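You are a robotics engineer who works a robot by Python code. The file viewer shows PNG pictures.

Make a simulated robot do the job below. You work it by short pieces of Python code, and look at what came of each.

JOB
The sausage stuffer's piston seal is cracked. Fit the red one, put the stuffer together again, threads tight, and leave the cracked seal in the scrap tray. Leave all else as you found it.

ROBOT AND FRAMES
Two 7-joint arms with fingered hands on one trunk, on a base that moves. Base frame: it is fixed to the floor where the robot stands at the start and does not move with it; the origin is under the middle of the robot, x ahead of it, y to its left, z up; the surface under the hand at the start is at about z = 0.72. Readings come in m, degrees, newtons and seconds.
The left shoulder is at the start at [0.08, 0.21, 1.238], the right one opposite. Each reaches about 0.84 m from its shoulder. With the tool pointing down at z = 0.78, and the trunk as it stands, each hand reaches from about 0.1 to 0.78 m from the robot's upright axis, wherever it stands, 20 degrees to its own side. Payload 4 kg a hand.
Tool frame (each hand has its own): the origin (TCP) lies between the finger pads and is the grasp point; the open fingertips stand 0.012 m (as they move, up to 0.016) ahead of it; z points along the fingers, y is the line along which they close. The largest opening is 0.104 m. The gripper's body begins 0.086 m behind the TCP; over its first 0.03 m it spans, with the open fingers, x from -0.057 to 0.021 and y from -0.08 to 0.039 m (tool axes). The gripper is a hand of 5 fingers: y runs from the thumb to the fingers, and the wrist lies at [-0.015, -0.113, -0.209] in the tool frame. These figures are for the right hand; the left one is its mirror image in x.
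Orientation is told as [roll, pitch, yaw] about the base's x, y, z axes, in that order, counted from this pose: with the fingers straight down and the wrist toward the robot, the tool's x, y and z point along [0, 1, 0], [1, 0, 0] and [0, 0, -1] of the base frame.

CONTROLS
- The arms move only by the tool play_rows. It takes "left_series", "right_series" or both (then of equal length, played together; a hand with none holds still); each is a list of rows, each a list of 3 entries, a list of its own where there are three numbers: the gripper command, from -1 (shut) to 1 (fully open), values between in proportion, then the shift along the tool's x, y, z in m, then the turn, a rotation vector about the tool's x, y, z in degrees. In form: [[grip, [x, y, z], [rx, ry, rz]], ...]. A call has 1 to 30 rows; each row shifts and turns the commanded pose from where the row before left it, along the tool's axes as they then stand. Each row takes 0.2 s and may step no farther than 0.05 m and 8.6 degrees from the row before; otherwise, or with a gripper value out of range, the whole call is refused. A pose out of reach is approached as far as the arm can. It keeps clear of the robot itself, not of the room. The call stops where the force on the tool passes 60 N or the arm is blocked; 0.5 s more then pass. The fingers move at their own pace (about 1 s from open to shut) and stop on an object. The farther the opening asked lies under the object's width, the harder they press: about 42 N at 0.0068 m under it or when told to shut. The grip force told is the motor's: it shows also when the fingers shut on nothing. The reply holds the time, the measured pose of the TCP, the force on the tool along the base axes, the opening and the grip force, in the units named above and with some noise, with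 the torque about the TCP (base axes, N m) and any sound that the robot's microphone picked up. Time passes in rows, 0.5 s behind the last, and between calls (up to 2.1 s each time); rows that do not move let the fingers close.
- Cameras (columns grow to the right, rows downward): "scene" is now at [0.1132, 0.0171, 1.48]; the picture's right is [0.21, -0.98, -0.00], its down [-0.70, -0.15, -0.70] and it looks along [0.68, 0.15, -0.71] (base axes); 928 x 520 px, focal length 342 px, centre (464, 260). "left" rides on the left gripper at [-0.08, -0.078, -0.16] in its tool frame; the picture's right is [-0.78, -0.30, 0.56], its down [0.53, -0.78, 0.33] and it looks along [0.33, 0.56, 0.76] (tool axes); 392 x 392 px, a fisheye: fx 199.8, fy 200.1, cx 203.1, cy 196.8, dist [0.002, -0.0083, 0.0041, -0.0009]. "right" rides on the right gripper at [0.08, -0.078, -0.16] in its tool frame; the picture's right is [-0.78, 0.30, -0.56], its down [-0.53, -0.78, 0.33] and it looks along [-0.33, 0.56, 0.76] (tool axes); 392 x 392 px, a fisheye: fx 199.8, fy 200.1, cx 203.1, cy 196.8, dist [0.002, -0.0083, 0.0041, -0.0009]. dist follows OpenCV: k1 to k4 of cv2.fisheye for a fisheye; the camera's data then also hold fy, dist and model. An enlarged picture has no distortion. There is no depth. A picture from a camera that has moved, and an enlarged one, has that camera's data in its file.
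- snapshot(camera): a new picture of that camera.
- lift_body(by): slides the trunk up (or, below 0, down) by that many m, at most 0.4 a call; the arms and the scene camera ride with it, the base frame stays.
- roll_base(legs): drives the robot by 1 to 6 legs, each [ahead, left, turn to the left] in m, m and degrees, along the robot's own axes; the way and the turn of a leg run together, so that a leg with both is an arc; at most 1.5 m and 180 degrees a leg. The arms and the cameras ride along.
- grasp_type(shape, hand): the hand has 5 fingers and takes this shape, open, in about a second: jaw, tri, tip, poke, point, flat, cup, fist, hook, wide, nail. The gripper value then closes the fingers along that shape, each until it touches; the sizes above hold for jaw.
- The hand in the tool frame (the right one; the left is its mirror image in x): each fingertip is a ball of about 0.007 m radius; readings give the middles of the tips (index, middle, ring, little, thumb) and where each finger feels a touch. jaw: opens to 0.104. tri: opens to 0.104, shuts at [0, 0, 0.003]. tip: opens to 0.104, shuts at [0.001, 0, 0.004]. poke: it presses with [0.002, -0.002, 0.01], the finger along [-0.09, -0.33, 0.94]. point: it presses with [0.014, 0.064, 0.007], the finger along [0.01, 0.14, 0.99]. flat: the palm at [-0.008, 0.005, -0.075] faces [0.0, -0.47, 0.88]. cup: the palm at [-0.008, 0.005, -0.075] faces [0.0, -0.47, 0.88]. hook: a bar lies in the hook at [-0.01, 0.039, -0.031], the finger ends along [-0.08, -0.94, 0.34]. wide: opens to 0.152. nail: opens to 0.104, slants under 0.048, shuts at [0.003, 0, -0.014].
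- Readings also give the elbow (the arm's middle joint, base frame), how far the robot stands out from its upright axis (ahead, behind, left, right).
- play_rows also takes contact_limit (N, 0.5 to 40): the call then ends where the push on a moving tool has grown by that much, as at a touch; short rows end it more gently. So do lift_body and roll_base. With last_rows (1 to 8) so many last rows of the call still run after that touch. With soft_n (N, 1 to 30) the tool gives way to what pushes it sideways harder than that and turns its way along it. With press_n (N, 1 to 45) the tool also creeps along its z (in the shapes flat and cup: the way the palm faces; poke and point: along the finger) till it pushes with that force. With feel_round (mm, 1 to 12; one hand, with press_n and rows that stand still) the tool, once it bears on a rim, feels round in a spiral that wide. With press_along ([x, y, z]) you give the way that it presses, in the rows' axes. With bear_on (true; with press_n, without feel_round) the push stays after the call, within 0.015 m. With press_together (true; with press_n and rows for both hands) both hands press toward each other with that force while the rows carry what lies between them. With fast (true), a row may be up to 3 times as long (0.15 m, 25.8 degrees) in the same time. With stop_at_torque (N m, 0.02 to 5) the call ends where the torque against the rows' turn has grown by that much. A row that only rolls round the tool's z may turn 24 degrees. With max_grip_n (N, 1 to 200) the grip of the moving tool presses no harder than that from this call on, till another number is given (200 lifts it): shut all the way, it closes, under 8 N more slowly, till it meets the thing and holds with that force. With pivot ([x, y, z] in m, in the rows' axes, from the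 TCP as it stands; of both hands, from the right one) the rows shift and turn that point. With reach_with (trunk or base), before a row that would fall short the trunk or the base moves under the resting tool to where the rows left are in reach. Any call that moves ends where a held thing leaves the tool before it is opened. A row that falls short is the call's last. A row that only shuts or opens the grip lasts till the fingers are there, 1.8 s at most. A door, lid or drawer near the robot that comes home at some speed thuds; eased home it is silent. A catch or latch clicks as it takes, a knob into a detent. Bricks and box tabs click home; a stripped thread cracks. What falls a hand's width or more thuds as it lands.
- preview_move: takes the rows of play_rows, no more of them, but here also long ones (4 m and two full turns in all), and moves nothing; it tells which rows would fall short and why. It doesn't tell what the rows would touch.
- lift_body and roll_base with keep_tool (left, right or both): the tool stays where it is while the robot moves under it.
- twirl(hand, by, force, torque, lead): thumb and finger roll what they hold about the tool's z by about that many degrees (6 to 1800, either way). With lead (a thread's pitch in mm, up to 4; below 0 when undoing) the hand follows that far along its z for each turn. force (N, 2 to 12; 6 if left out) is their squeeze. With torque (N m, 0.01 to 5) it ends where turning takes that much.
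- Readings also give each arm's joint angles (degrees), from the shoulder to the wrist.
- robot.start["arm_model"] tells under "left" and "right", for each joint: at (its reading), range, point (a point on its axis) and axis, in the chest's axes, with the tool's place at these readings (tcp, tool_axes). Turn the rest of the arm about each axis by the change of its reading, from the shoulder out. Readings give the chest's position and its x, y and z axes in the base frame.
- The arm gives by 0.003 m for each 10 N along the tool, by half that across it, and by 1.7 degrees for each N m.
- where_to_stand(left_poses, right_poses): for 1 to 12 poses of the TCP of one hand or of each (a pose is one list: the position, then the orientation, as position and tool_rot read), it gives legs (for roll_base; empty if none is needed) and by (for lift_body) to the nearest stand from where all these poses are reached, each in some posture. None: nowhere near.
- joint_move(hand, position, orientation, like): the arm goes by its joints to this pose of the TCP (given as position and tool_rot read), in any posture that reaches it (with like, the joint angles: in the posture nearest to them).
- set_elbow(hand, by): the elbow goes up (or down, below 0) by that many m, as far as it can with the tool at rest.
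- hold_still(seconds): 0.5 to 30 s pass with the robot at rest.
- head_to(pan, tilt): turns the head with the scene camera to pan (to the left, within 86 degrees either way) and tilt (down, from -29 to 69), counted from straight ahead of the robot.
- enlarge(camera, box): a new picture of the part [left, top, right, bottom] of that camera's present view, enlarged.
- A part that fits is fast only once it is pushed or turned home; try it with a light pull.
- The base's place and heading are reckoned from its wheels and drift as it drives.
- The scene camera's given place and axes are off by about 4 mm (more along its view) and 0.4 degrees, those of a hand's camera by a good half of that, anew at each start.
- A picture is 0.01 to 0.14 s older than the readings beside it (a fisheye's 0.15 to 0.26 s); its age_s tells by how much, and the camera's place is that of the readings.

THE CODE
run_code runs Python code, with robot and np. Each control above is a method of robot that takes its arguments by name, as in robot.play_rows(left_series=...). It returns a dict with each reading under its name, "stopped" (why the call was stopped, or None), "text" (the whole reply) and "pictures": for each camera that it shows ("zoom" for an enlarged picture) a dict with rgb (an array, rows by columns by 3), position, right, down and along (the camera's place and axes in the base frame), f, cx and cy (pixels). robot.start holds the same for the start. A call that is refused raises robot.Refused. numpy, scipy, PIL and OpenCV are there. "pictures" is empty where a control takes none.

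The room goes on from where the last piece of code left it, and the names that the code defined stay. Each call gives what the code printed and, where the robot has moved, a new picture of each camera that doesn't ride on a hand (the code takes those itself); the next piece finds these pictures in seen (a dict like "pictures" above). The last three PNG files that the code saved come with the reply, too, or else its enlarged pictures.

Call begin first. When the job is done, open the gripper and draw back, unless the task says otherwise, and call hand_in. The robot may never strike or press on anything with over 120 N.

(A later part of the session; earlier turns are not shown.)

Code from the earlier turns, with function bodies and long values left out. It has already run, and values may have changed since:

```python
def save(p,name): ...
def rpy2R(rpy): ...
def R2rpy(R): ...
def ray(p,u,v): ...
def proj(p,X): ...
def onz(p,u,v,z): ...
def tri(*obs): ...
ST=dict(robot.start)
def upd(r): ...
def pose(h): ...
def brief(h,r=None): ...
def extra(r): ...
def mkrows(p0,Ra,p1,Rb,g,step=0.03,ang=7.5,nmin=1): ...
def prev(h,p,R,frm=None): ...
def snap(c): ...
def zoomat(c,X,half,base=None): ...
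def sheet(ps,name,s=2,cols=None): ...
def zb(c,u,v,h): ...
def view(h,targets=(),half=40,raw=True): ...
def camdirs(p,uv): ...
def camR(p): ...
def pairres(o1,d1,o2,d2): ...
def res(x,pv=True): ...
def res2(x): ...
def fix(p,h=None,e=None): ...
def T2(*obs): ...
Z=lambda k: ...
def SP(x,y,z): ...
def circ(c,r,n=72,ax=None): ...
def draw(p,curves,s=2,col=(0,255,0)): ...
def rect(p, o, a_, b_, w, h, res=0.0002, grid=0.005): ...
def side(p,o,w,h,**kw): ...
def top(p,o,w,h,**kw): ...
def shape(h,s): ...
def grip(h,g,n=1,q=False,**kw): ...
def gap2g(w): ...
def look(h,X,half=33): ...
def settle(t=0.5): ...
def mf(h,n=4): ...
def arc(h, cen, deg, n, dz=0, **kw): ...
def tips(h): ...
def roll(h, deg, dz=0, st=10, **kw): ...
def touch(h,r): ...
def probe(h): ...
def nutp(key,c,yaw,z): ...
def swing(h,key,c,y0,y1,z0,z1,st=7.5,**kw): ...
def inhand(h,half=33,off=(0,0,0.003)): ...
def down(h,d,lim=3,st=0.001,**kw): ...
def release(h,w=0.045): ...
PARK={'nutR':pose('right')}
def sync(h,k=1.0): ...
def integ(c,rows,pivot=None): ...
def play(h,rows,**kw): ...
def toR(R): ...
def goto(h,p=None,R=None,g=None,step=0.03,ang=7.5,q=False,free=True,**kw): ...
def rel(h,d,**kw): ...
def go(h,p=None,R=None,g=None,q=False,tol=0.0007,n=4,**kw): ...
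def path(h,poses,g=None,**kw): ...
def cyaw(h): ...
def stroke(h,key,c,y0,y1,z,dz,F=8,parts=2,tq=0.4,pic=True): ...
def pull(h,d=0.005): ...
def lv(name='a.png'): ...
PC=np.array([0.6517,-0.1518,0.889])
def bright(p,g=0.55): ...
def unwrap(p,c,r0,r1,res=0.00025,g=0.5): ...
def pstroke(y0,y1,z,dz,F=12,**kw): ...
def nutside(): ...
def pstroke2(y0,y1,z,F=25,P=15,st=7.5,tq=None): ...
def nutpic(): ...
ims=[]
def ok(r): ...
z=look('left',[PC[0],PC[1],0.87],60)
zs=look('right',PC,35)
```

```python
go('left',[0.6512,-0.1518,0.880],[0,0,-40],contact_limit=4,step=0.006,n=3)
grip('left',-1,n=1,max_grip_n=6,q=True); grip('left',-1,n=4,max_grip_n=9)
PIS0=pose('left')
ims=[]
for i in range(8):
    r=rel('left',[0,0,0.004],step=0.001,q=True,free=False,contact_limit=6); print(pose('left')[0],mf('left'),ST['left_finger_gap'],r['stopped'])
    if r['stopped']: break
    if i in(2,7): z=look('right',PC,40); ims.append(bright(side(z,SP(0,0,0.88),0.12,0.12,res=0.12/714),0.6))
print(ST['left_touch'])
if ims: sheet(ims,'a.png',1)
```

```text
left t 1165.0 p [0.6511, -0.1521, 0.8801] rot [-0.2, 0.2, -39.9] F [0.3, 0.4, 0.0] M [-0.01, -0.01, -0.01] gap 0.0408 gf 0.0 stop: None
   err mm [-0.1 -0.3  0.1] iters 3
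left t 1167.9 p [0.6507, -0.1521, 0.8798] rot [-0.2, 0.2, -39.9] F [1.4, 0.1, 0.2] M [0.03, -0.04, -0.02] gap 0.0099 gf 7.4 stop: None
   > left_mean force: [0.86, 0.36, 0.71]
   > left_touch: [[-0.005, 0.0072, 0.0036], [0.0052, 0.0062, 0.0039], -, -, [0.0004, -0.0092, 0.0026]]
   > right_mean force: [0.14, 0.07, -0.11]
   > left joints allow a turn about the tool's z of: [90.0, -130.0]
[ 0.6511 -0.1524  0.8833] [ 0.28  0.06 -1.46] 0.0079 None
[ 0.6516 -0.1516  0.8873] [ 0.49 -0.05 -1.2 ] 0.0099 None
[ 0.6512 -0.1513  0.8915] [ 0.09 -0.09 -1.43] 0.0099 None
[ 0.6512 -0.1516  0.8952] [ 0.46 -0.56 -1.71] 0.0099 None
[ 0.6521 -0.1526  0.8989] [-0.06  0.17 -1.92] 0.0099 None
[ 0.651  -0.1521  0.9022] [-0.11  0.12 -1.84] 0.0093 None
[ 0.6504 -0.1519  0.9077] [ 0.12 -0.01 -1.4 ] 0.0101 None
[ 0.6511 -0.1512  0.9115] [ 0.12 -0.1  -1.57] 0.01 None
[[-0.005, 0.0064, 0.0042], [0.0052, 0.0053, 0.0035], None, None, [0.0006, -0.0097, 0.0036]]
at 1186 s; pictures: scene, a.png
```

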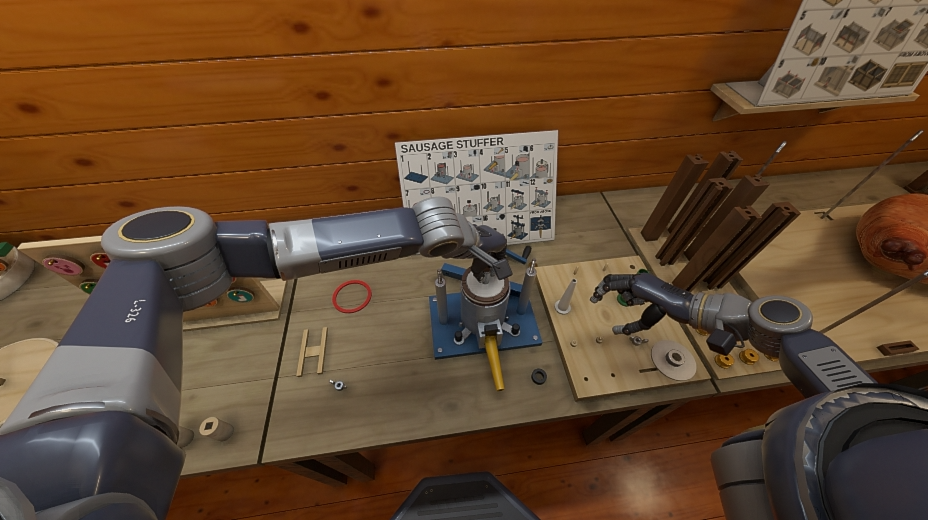

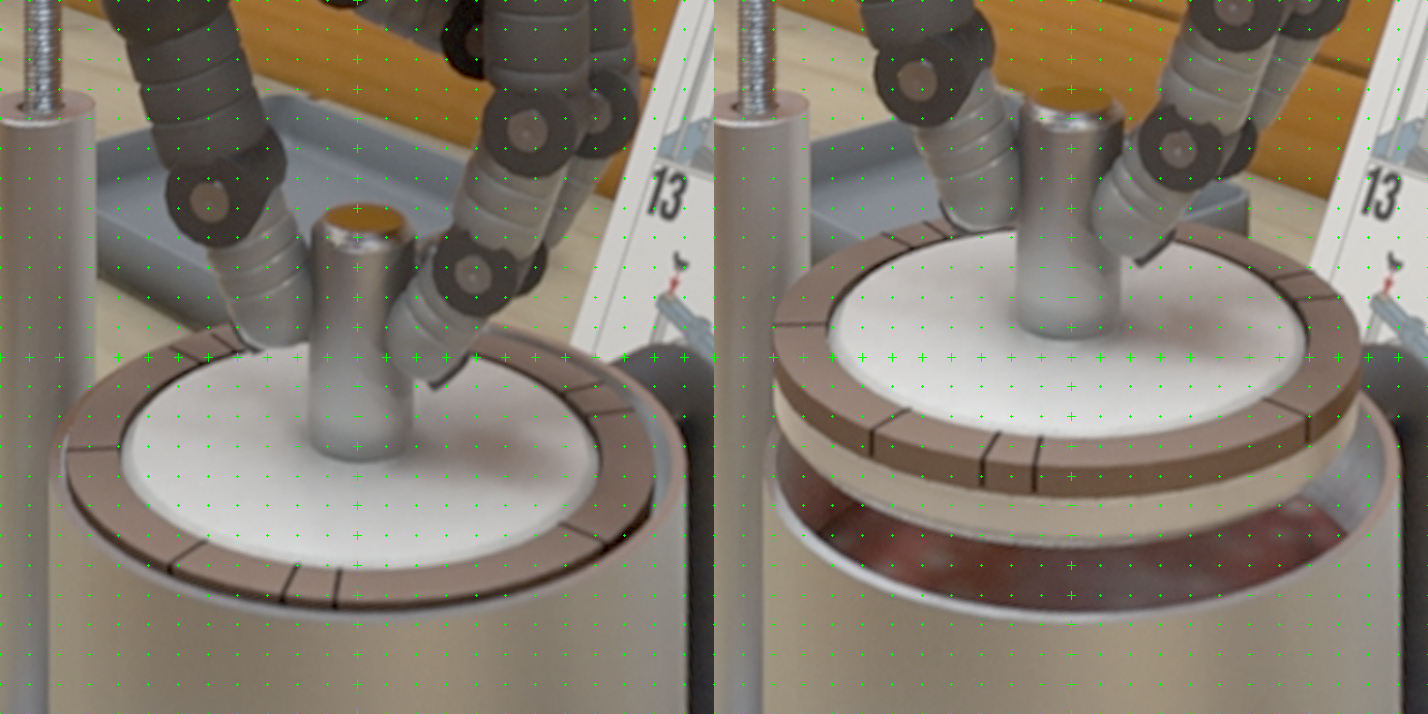

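```python
ok(goto('left',[0.64,-0.152,0.93],[0,0,-40],step=0.01,q=True))
ok(goto('left',[0.555,-0.14,0.93],[0,0,-35],step=0.015,q=True))
ok(goto('left',[0.535,0.0,0.91],[0,0,-20],step=0.02,q=True)); print(ST['left_finger_gap'],ST['left_touch'])
ok(goto('left',[0.585,0.07,0.83],[0,0,-10],step=0.02))
go('left',[0.585,0.07,0.772],[0,0,-10],step=0.015,n=1)
r=down('left',0.022,3.5); print(mf('left'),ST['left_touch'],ST['left_joint angles'])
sheet([inhand('left',70)],'a.png',1.5)
```

```text
0.008 [[-0.006, 0.0063, 0.0043], [0.0047, 0.0071, 0.0051], None, None, [0.0002, -0.0097, 0.0025]]
left t 1193.5 p [0.5853, 0.0691, 0.8296] rot [-0.1, -0.2, -10.1] F [-0.2, 0.4, -2.0] M [0.02, -0.02, 0.0] gap 0.008 gf 8.8 stop: None
left t 1196.5 p [0.5851, 0.0695, 0.7713] rot [-0.1, -0.2, -10.1] F [0.1, 0.4, -0.5] M [-0.02, -0.01, -0.03] gap 0.0079 gf 9.4 stop: None
   err mm [ 0.1 -0.5 -0.7] iters 1
left t 1200.4 p [0.5858, 0.0698, 0.7588] rot [-0.1, -0.2, -10.1] F [0.2, 0.5, -0.5] M [0.0, -0.01, 0.01] gap 0.0079 gf 9.3 stop: stopped in row 17 (left hand): the force on the tool changed by as much as was asked; the commanded pose now lies on the row's line, as far along as the tool got
[-0.11  0.29 -0.75] [[-0.0062, 0.0057, 0.0041], [0.0042, 0.0069, 0.0065], None, None, [-0.0003, -0.0097, 0.0023]] [50.4, 59.0, -122.1, 91.5, 15.6, -41.4, 67.1]
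at 1201 s; pictures: scene, a.png
```

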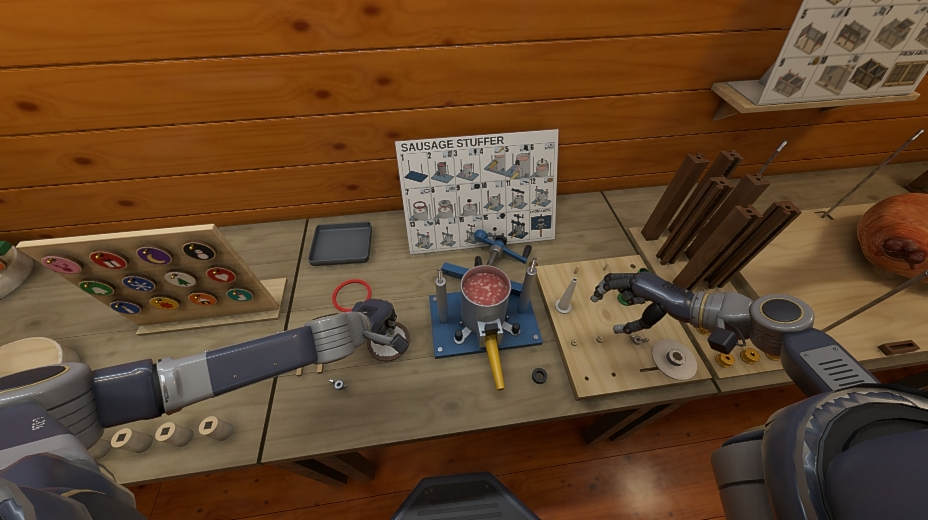

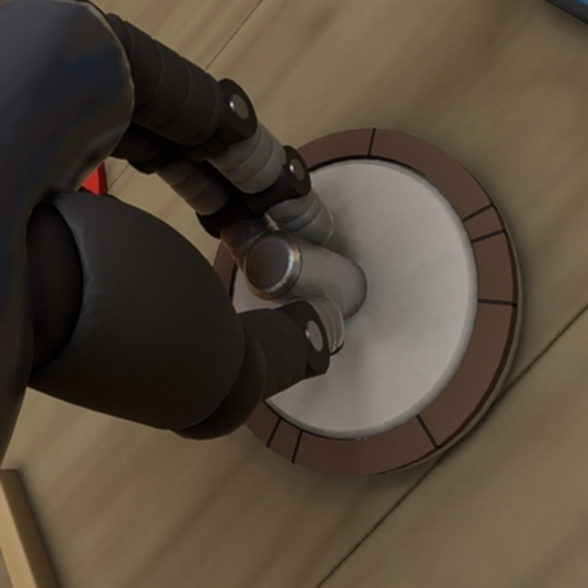

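```python
release('left',0.04); PARK['piston']=pose('left')
rel('left',[0,0,0.02],step=0.008,q=True)
grip('left',1,n=2,q=True); print(ST['left_fingertips'])
PT=np.array([0.585,0.0698,0.734])
go('left',[PT[0],PT[1],0.76],[0,0,-10],n=2)
z=look('left',PT,72); s=look('scene',PT,25)
goto('right',[0.52,-0.30,0.95],[10,-10,40],q=True)
goto('right',[0.47,-0.13,0.86],[10,-20,70]); settle(); zr=look('right',PT,30); print(zr['position'])
sheet([top(z,PT,0.14,0.14,res=0.0002),bright(side(zr,PT,0.14,0.14,res=0.0002),0.7)],'a.png',1)
```

```text
[[-0.0092, 0.0587, 0.0042], [0.0089, 0.0586, 0.0045], [0.0251, -0.0066, -0.0555], [0.0349, -0.0086, -0.0617], [-0.0002, -0.0606, 0.0009]]
left t 1216.2 p [0.5856, 0.0691, 0.7586] rot [0.1, 0.2, -10.2] F [-0.6, 0.3, -0.3] M [0.02, -0.05, 0.01] gap 0.0972 gf 0.0 stop: None
   err mm [ 0.6 -0.7 -1.4] iters 2
right t 1221.9 p [0.4706, -0.1293, 0.8572] rot [10.1, -19.7, 69.9] F [-0.3, 0.7, -1.1] M [-0.02, 0.0, 0.01] gap 0.051 gf 0.0 stop: None
[ 0.3802 -0.2401  0.9954]
at 1224 s; pictures: scene, a.png
```

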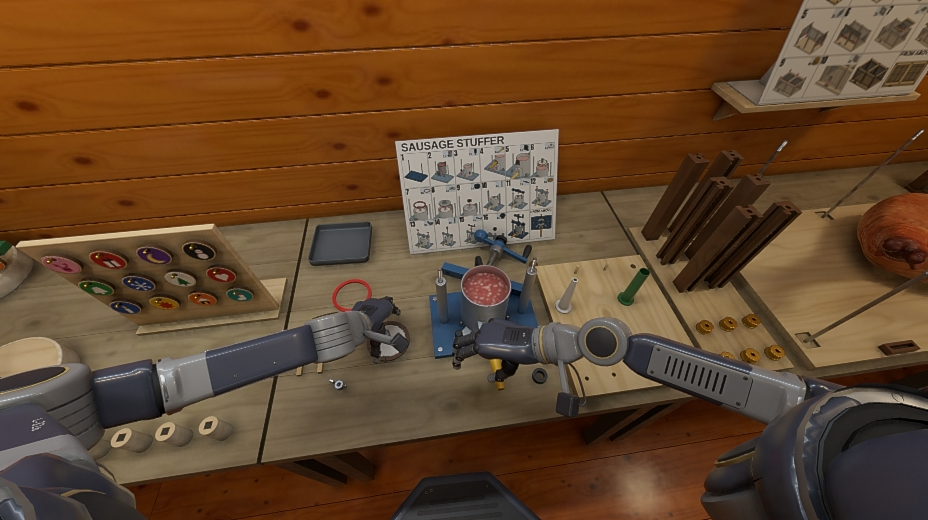

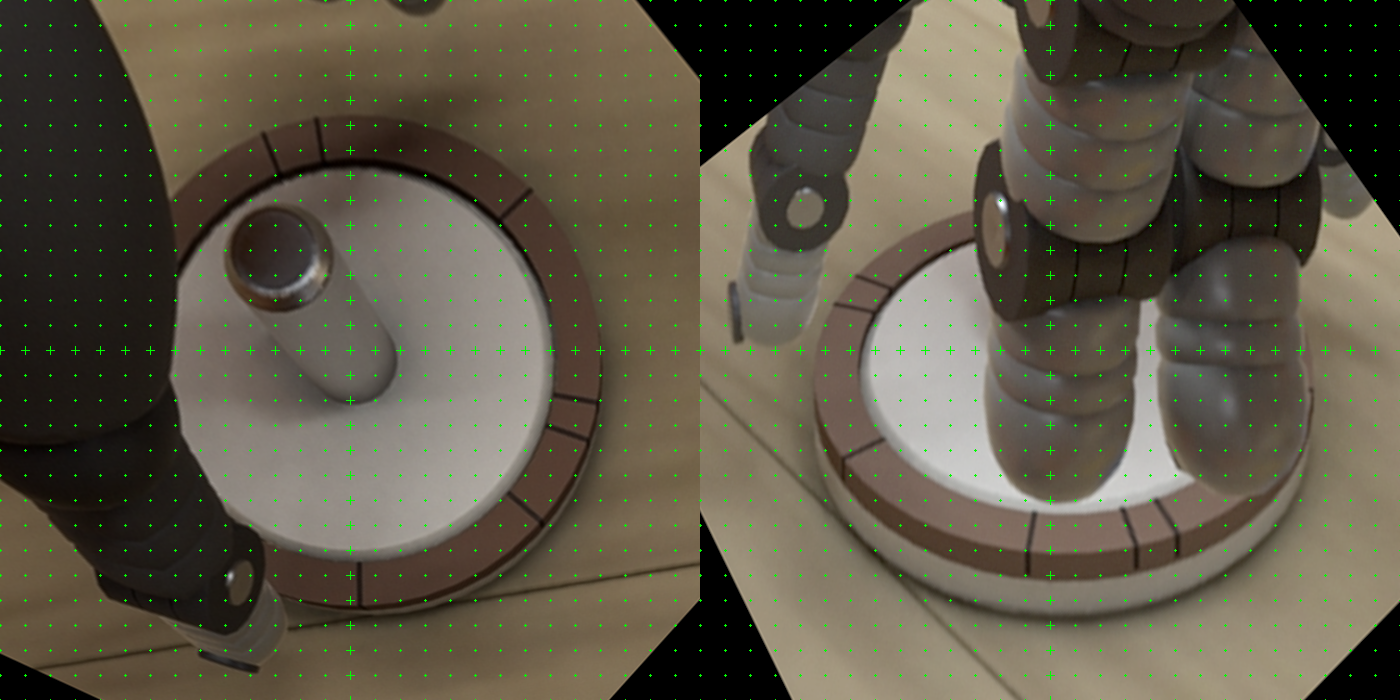

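```python
grip('right',1,q=True)
goto('right',[0.47,-0.13,0.86],[10,-20,50],q=True)
go('left',[0.5836,0.0686,0.748],[0,0,-10],n=3)
r=down('left',0.022,3); print(mf('left'),ST.get('left_touch'), [l for l in r['text'].split('\n') if 'touch' in l])
zt0=pose('left')[0][2]
z=look('left',PT,72); zr=look('right',PT,30)
sheet([top(z,PT,0.14,0.14,res=0.0002),bright(side(zr,PT,0.14,0.14,res=0.0002),0.7)],'a.png',1)
```

```text
left t 1239.2 p [0.5844, 0.0681, 0.7489] rot [0.1, -0.3, -10.1] F [0.1, -0.4, -0.1] M [0.01, 0.0, -0.01] gap 0.0972 gf 0.1 stop: None
   err mm [ 0.8 -0.5  0.9] iters 3
left t 1244.0 p [0.5835, 0.0694, 0.73] rot [0.1, -0.3, -10.1] F [-0.4, -0.7, 0.2] M [-0.01, 0.04, 0.0] gap 0.0972 gf 0.2 stop: stopped in row 20 (left hand): the force on the tool changed by as much as was asked; the commanded pose now lies on the row's line, as far along as the tool got
[-0.43  0.    0.8 ] [None, [0.0124, 0.0622, 0.0118], None, None, None] []
at 1248 s; pictures: scene, a.png
```

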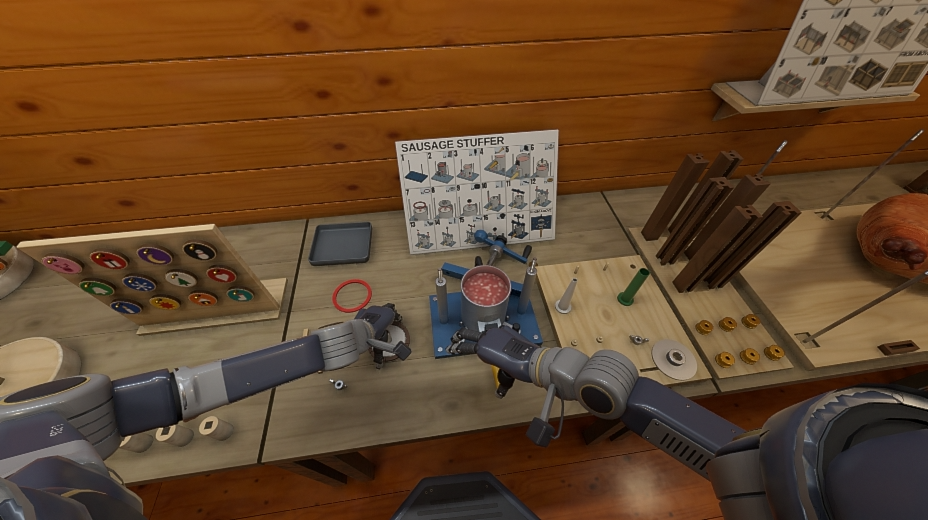

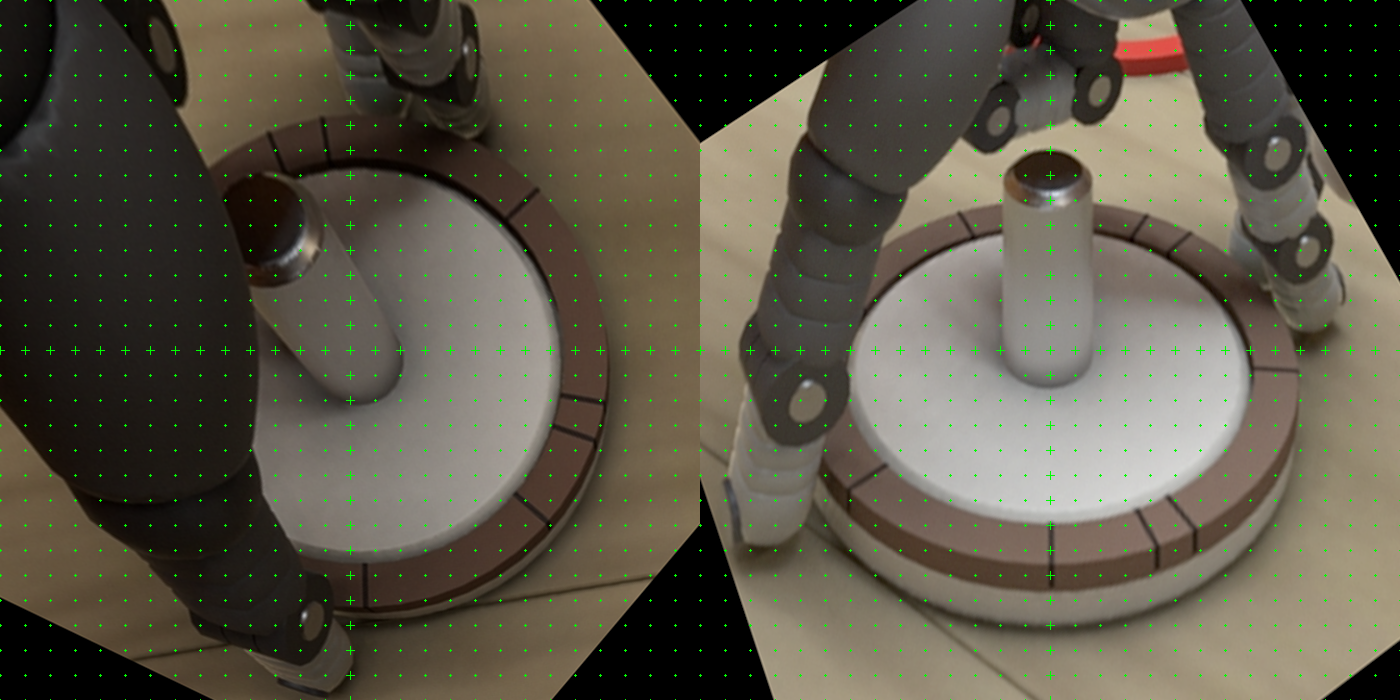

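```python
go('left',[0.5836,0.0684,0.7365],[0,-1.2,-10],n=3)
grip('left',-1,n=1,max_grip_n=5,q=True); r=grip('left',-1,n=4); print(r['left_fingertips'])
ims=[bright(side(look('right',PT,30),PT,0.14,0.14,res=0.0002),0.7)]
for i in range(2):
    r=rel('left',[0,0,0.005],step=0.001,q=True,free=False,contact_limit=6); print(pose('left')[0],mf('left'),ST['left_finger_gap'],r['stopped'],ST.get('left_touch'))
    if r['stopped']: break
ims.append(bright(side(look('right',PT,30),PT,0.14,0.14,res=0.0002),0.7))
sheet(ims,'a.png',1)
```

```text
left t 1255.6 p [0.5837, 0.0685, 0.7364] rot [0.3, -1.1, -10.1] F [1.0, -0.5, 0.0] M [0.03, -0.03, -0.01] gap 0.0972 gf 0.2 stop: None
   err mm [ 0.1  0.1 -0.1] iters 3
left t 1258.4 p [0.5838, 0.0685, 0.7364] rot [0.3, -1.1, -10.2] F [-1.1, 0.4, -0.3] M [0.01, 0.0, -0.03] gap 0.0916 gf 5.0 stop: None
   > left_mean force: [-0.07, 0.2, 0.04]
   > left_touch: [[-0.0084, 0.0499, 0.0039], [0.0064, 0.0492, 0.0044], -, -, [-0.0011, -0.047, 0.0028]]
   > right_mean force: [-0.03, 0.07, -0.05]
   > left joints allow a turn about the tool's z of: [340.0, -160.0]
[[-0.0083, 0.0552, 0.0034], [0.0089, 0.0553, 0.0049], [0.0252, -0.0055, -0.0642], [0.0372, -0.0058, -0.0697], [0.0, -0.0524, 0.0031]]
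[0.5833 0.068  0.7413] [-0.2   0.12 -0.48] 0.0948 None [[-0.0082, 0.0497, 0.0064], [0.0069, 0.05, 0.0049], None, None, [-0.0007, -0.0464, 0.0041]]
[0.5833 0.0676 0.7474] [ 0.09  0.04 -0.08] 0.0926 None [[-0.0079, 0.0494, 0.005], [0.0067, 0.0498, 0.0049], None, None, [-0.0007, -0.0469, 0.0027]]
at 1267 s; pictures: scene, a.png
```

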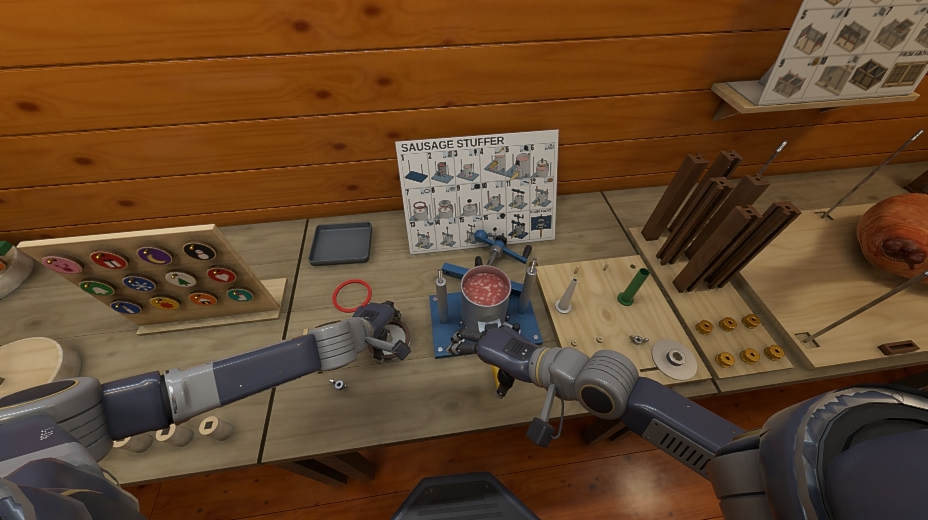

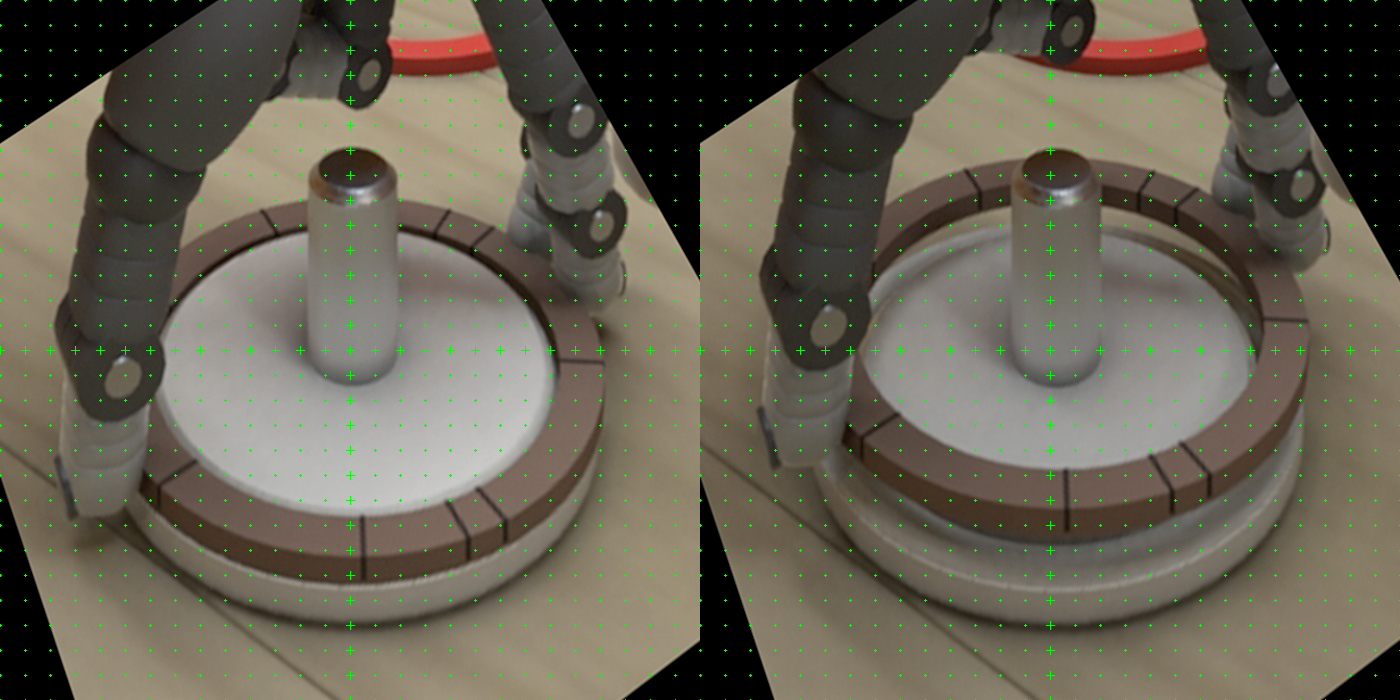

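```python
SEAL0=np.array([0.5837,0.0685,0.7364])
ok(rel('left',[0,0,0.045],step=0.006,q=True)); print(ST['left_finger_gap'],ST['left_touch'])
TR=np.array([0.87,0.225,0.735])
s=look('scene',TR,35); zl_=look('left',TR,45)
sheet([top(s,[0.87,0.225,0.742],0.24,0.24,res=0.24/700,grid=0.01),top(zl_,[0.87,0.225,0.742],0.24,0.24,res=0.24/700,grid=0.01)],'a.png',1)
print(prev('left',[0.87,0.225,0.745],[0,0,0])['text'])
```

```text
0.0926 [[-0.0072, 0.0486, 0.0049], [0.0073, 0.0497, 0.005], None, None, [-0.0004, -0.0471, 0.0023]]
left hand would fall short: row 4 (row 4: joint 4 at its end (1 is at the shoulder); short by 0.052 m and 1.0 degrees; the last pose is in reach with the trunk moved by -0.15 m; with reach_with the robot looks for a place from which the rows are in reach)
left fingertips at the last pose, as now bent (base frame): [[0.924, 0.217, 0.741], [0.924, 0.235, 0.741], [0.864, 0.251, 0.809], [0.863, 0.263, 0.815], [0.816, 0.227, 0.742]]
at 1274 s; pictures: scene, a.png
```

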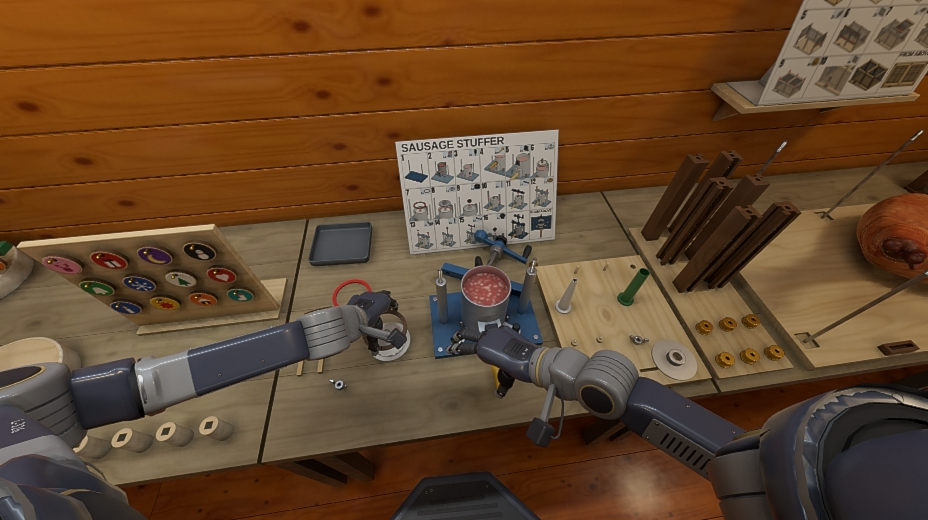

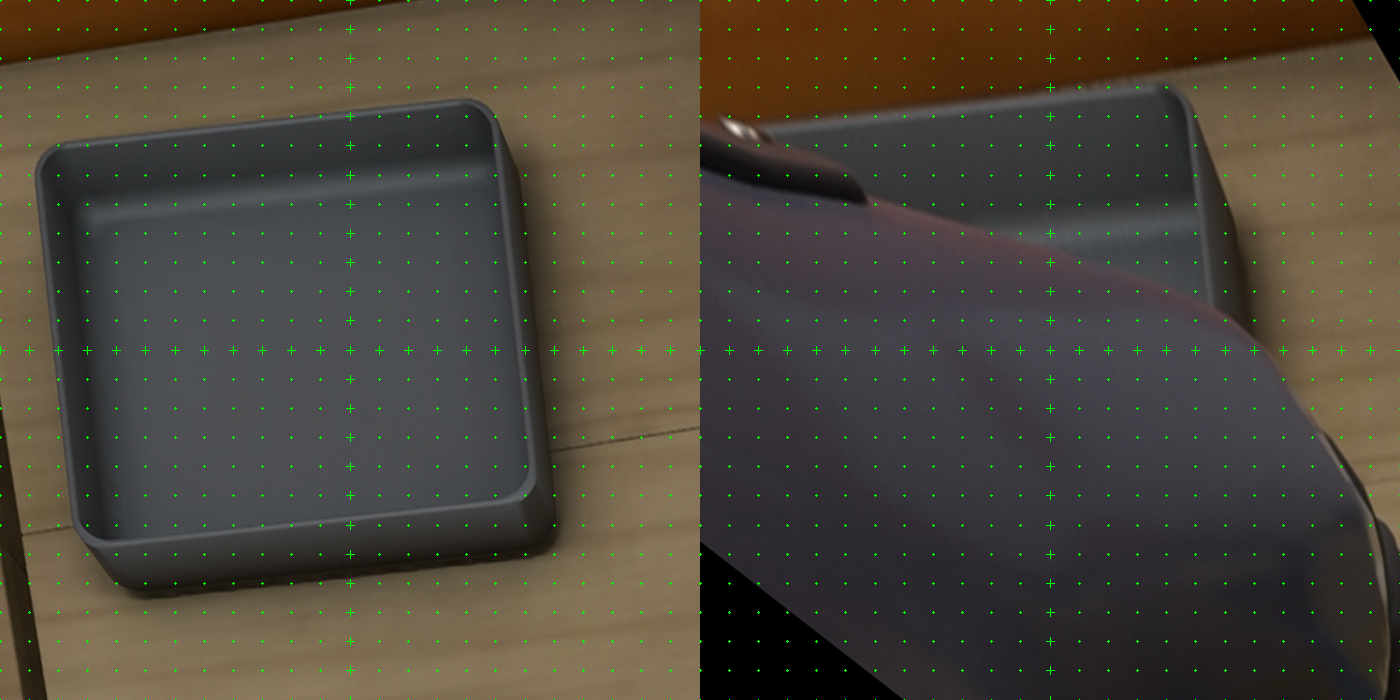

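```python
goto('right',[0.50,-0.25,0.97],[0,0,40],q=True)
goto('right',[0.58,-0.40,1.15],[0,0,20],q=True)
ok(goto('left',[0.66,0.12,0.83],[0,0,5],step=0.015,q=True))
ok(goto('left',[0.76,0.19,0.83],[0,0,20],step=0.015)); print(ST['left_elbow'],ST['left_joint angles'])
r=upd(robot.lift_body(by=-0.17,keep_tool='left')); print(r['text']); sync('left'); sync('right')
print(prev('left',[0.876,0.246,0.735],[0,0,38])['text'])
```

```text
left t 1285.1 p [0.7029, 0.1514, 0.8289] rot [0.2, 0.1, 11.7] F [-0.3, 0.5, 0.4] M [-0.01, -0.03, 0.01] gap 0.0773 gf 0.2 stop: stopped in row 6 (left hand): the held thing left the tool; the commanded pose is now the measured one
   > left joints allow a turn about the tool's z of: [30.0, -110.0]
   > stopped in row 6 (left hand): the held thing left the tool; the commanded pose is now the measured one
Traceback (most recent call last):
  File "code72", line 5, in <module>
    ok(goto('left',[0.76,0.19,0.83],[0,0,20],step=0.015)); print(ST['left_elbow'],ST['left_joint angles'])
    ~~^^^^^^^^^^^^^^^^^^^^^^^^^^^^^^^^^^^^^^^^^^^^^^^^^^^
  File "code64", line 3, in ok
    if r['stopped'] or 'out of reach' in r['text']: raise RuntimeError('stopped: %s'%r['stopped'])
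                                                    ^^^^^^^^^^^^^^^^^^^^^^^^^^^^^^^^^^^^^^^^^^^^^^
RuntimeError: stopped: stopped in row 6 (left hand): the held thing left the tool; the commanded pose is now the measured one
at 1285 s; pictures: scene
```

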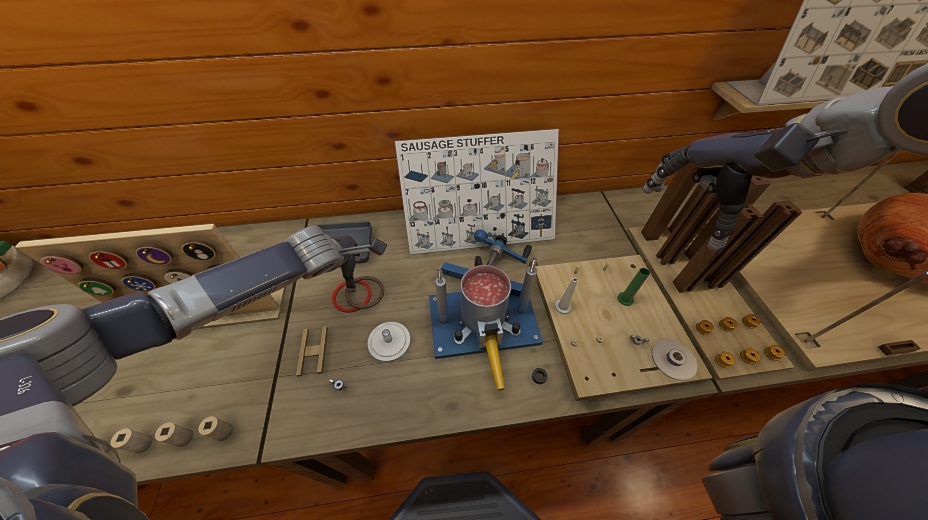

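```python
grip('left',1,q=True,max_grip_n=20)
goto('right',[0.58,-0.40,1.02],[0,0,20],q=True)
goto('left',[0.66,0.20,0.83],[0,0,0],q=True); settle()
RC=np.array([0.715,0.155,0.7255])
z=look('left',RC,70); s=look('scene',RC,35)
sheet([bright(top(z,RC,0.2,0.2,res=0.2/750,grid=0.01),0.8),bright(top(s,RC,0.2,0.2,res=0.2/750,grid=0.01),0.8)],'a.png',1)
```

```text
at 1299 s; pictures: scene, a.png
```

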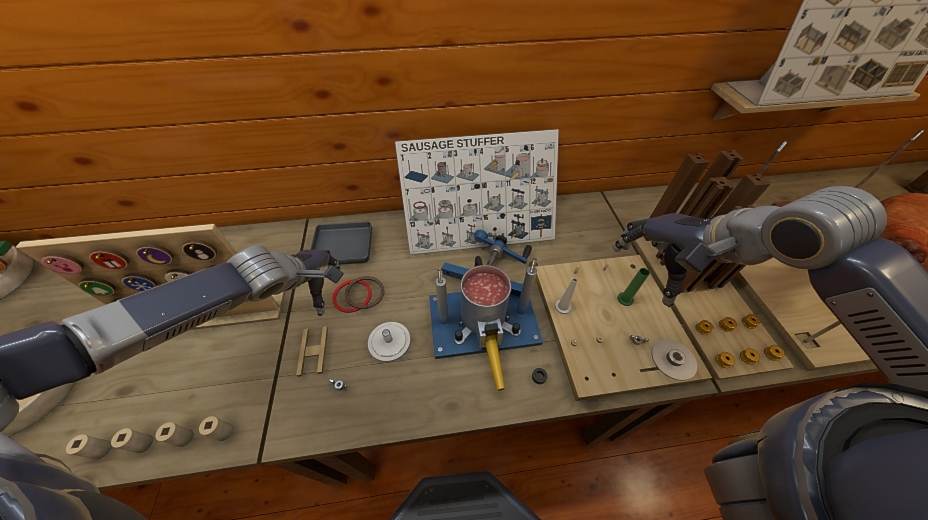

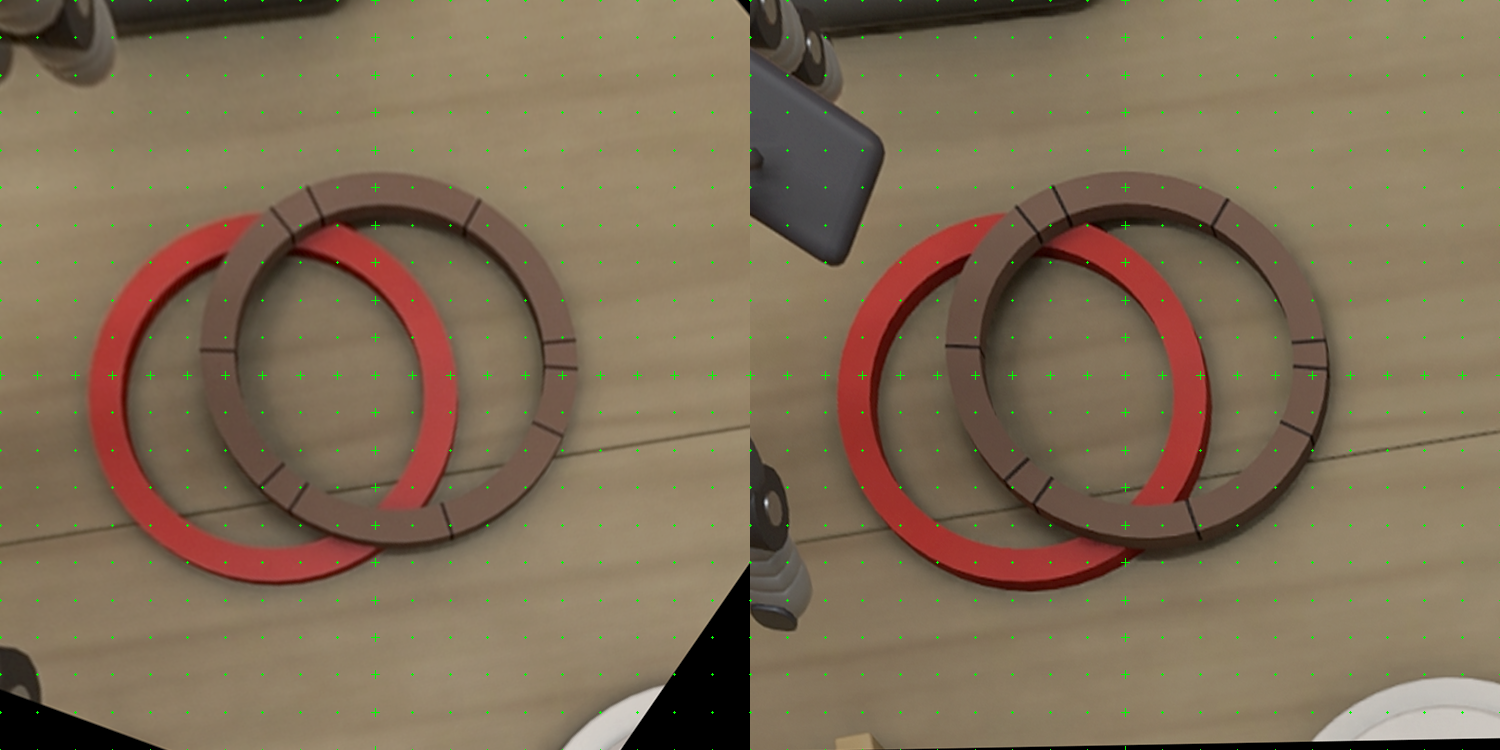

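```python
shape('left','nail'); grip('left',gap2g(0.021),n=2,q=True); print(ST['left_fingertips'],ST['left_finger_gap'])
def midtip(h):
    t=np.array(ST[h+'_fingertips']); return (t[0]+t[4])/2
B=np.array([0.6852,0.1194,0.727])
Rb=rpy2R([0,0,45]); m=midtip('left'); off=Rb@np.array([m[0],m[1],0])
goto('left',[*(B-off)[:2],0.80],Rb,q=True)
go('left',[*(B-off)[:2],0.735],Rb,n=2); print(ST['left_joint angles'],ST['left_elbow'])
z=look('left',B,40)
tp=[np.array([t[0],t[1],0.727]) for t in tips('left')]
im=top(z,B,0.1,0.1,res=0.1/750)
sheet([bright(draw(z,[circ(tp[0],0.007),circ(tp[4],0.007),circ([0.7164,0.1507,0.729],0.049),B],750/392),0.7),bright(im,0.7)],'a.png',1)
```

```text
[[-0.0028, 0.018, -0.0146], [0.0089, -0.0034, -0.0492], [0.0242, -0.0074, -0.0547], [0.0359, -0.0082, -0.062], [-0.0024, -0.0177, -0.0159]] 0.0218
left t 1311.2 p [0.683, 0.1218, 0.7353] rot [0.0, 0.0, 44.8] F [0.6, 0.1, 0.1] M [-0.01, 0.0, -0.03] gap 0.0216 gf 0.1 stop: None
   err mm [-0.3  0.7  0.3] iters 2
[24.6, 52.6, -98.4, 60.7, 18.7, -68.2, 100.5] [0.3859, 0.2451, 1.0545]
at 1312 s; pictures: scene, a.png
```

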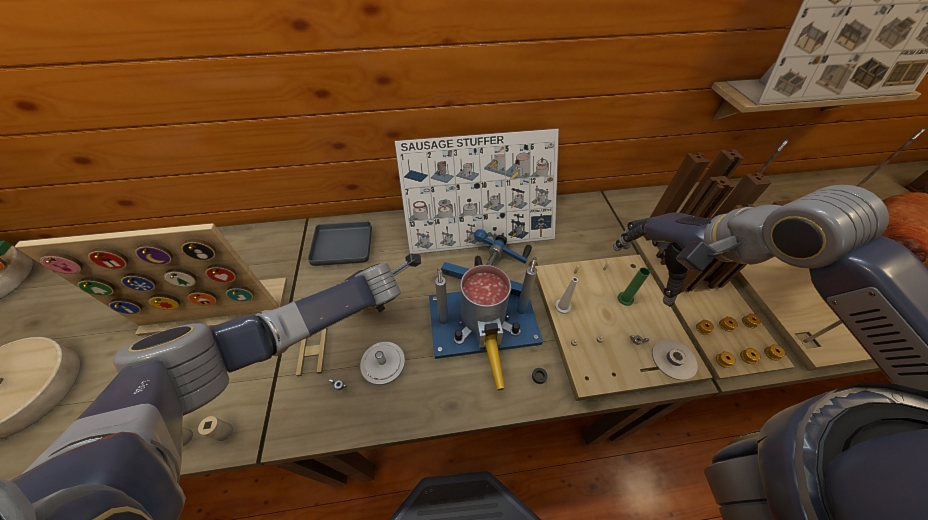

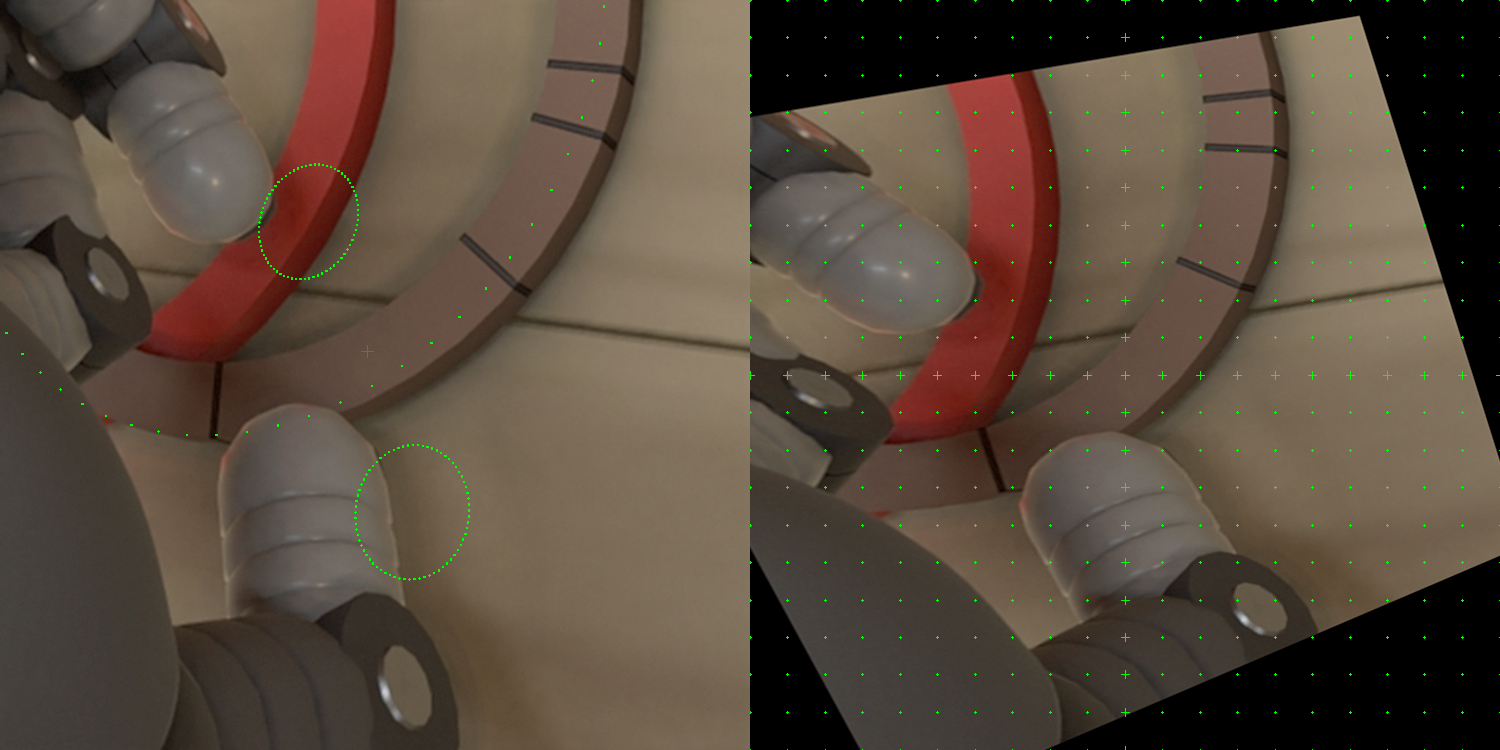

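```python
a_=look('scene',[0.58,0.07,0.75],50); settle(3.0); b_=look('scene',[0.58,0.07,0.75],50)
sheet([a_,b_],'a.png',1,1); brief('left'); print(ST.get('left_touch'))
```

```text
left t 1318.4 p [0.683, 0.1217, 0.7353] rot [0.0, 0.0, 44.8] F [-0.1, 0.1, 0.5] M [0.03, 0.02, -0.01] gap 0.0216 gf 0.0 stop: None
[[-0.0077, 0.0488, 0.005], [0.007, 0.0493, 0.0041], None, None, [-0.001, -0.0474, 0.0028]]
at 1320 s; pictures: scene, a.png
```

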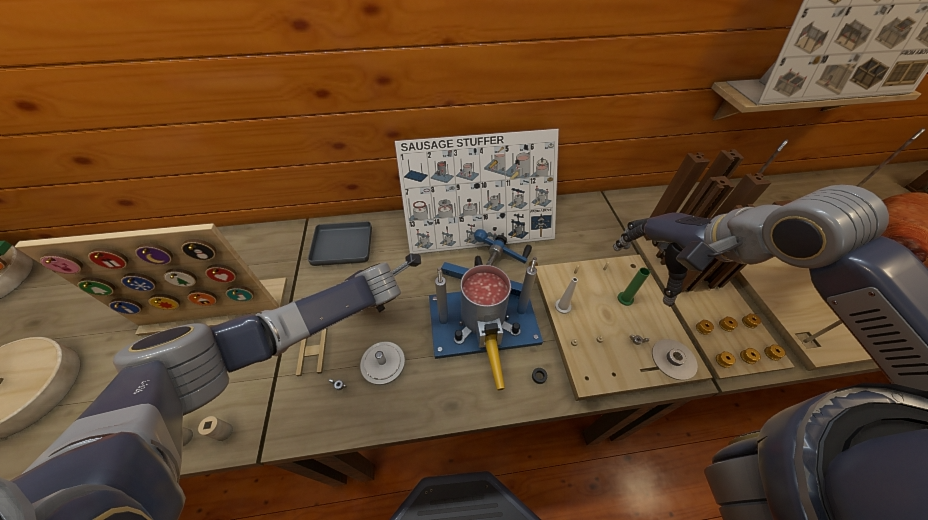

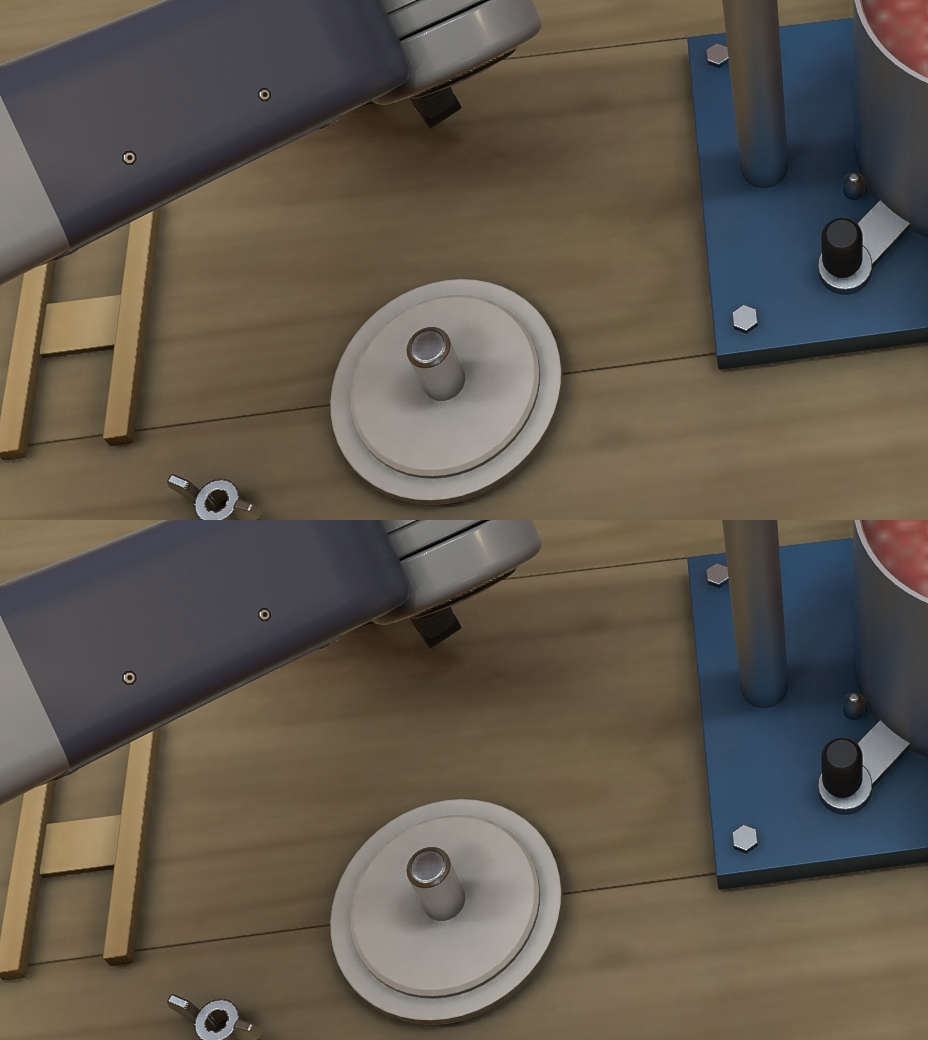

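```python
rel('left',[0,0,0.06],q=True)
goto('left',[0.66,0.17,0.83],[0,0,0],q=True); settle()
s=fix(snap('scene'),'scene')
for n,(u,v) in dict(b1=(286,280),b2=(279,318),foot=(272,308)).items(): print(n,onz(s,u,v,0.725))
b1=onz(s,272,308,0.725)
for zz in (0.9,0.92,0.94,0.96): print(zz,onz(s,217,226,zz))
z=look('left',RC,70); s2=look('scene',RC,35)
sheet([bright(top(z,[0.715,0.155,0.733],0.2,0.2,res=0.2/750,grid=0.01),0.8),bright(top(s2,[0.715,0.155,0.733],0.2,0.2,res=0.2/750,grid=0.01),0.8)],'a.png',1)
print(z['position'],s2['position'])
```

```text
b1 [0.7539 0.368  0.725 ]
b2 [0.6408 0.3466 0.725 ]
foot [0.6684 0.3739 0.725 ]
0.9 [0.7807 0.4659 0.9   ]
0.92 [0.7617 0.4457 0.92  ]
0.94 [0.7427 0.4255 0.94  ]
0.96 [0.7237 0.4054 0.96  ]
[0.5817 0.0911 0.9896] [ 0.2381 -0.1099  1.471 ]
at 1328 s; pictures: scene, a.png
```

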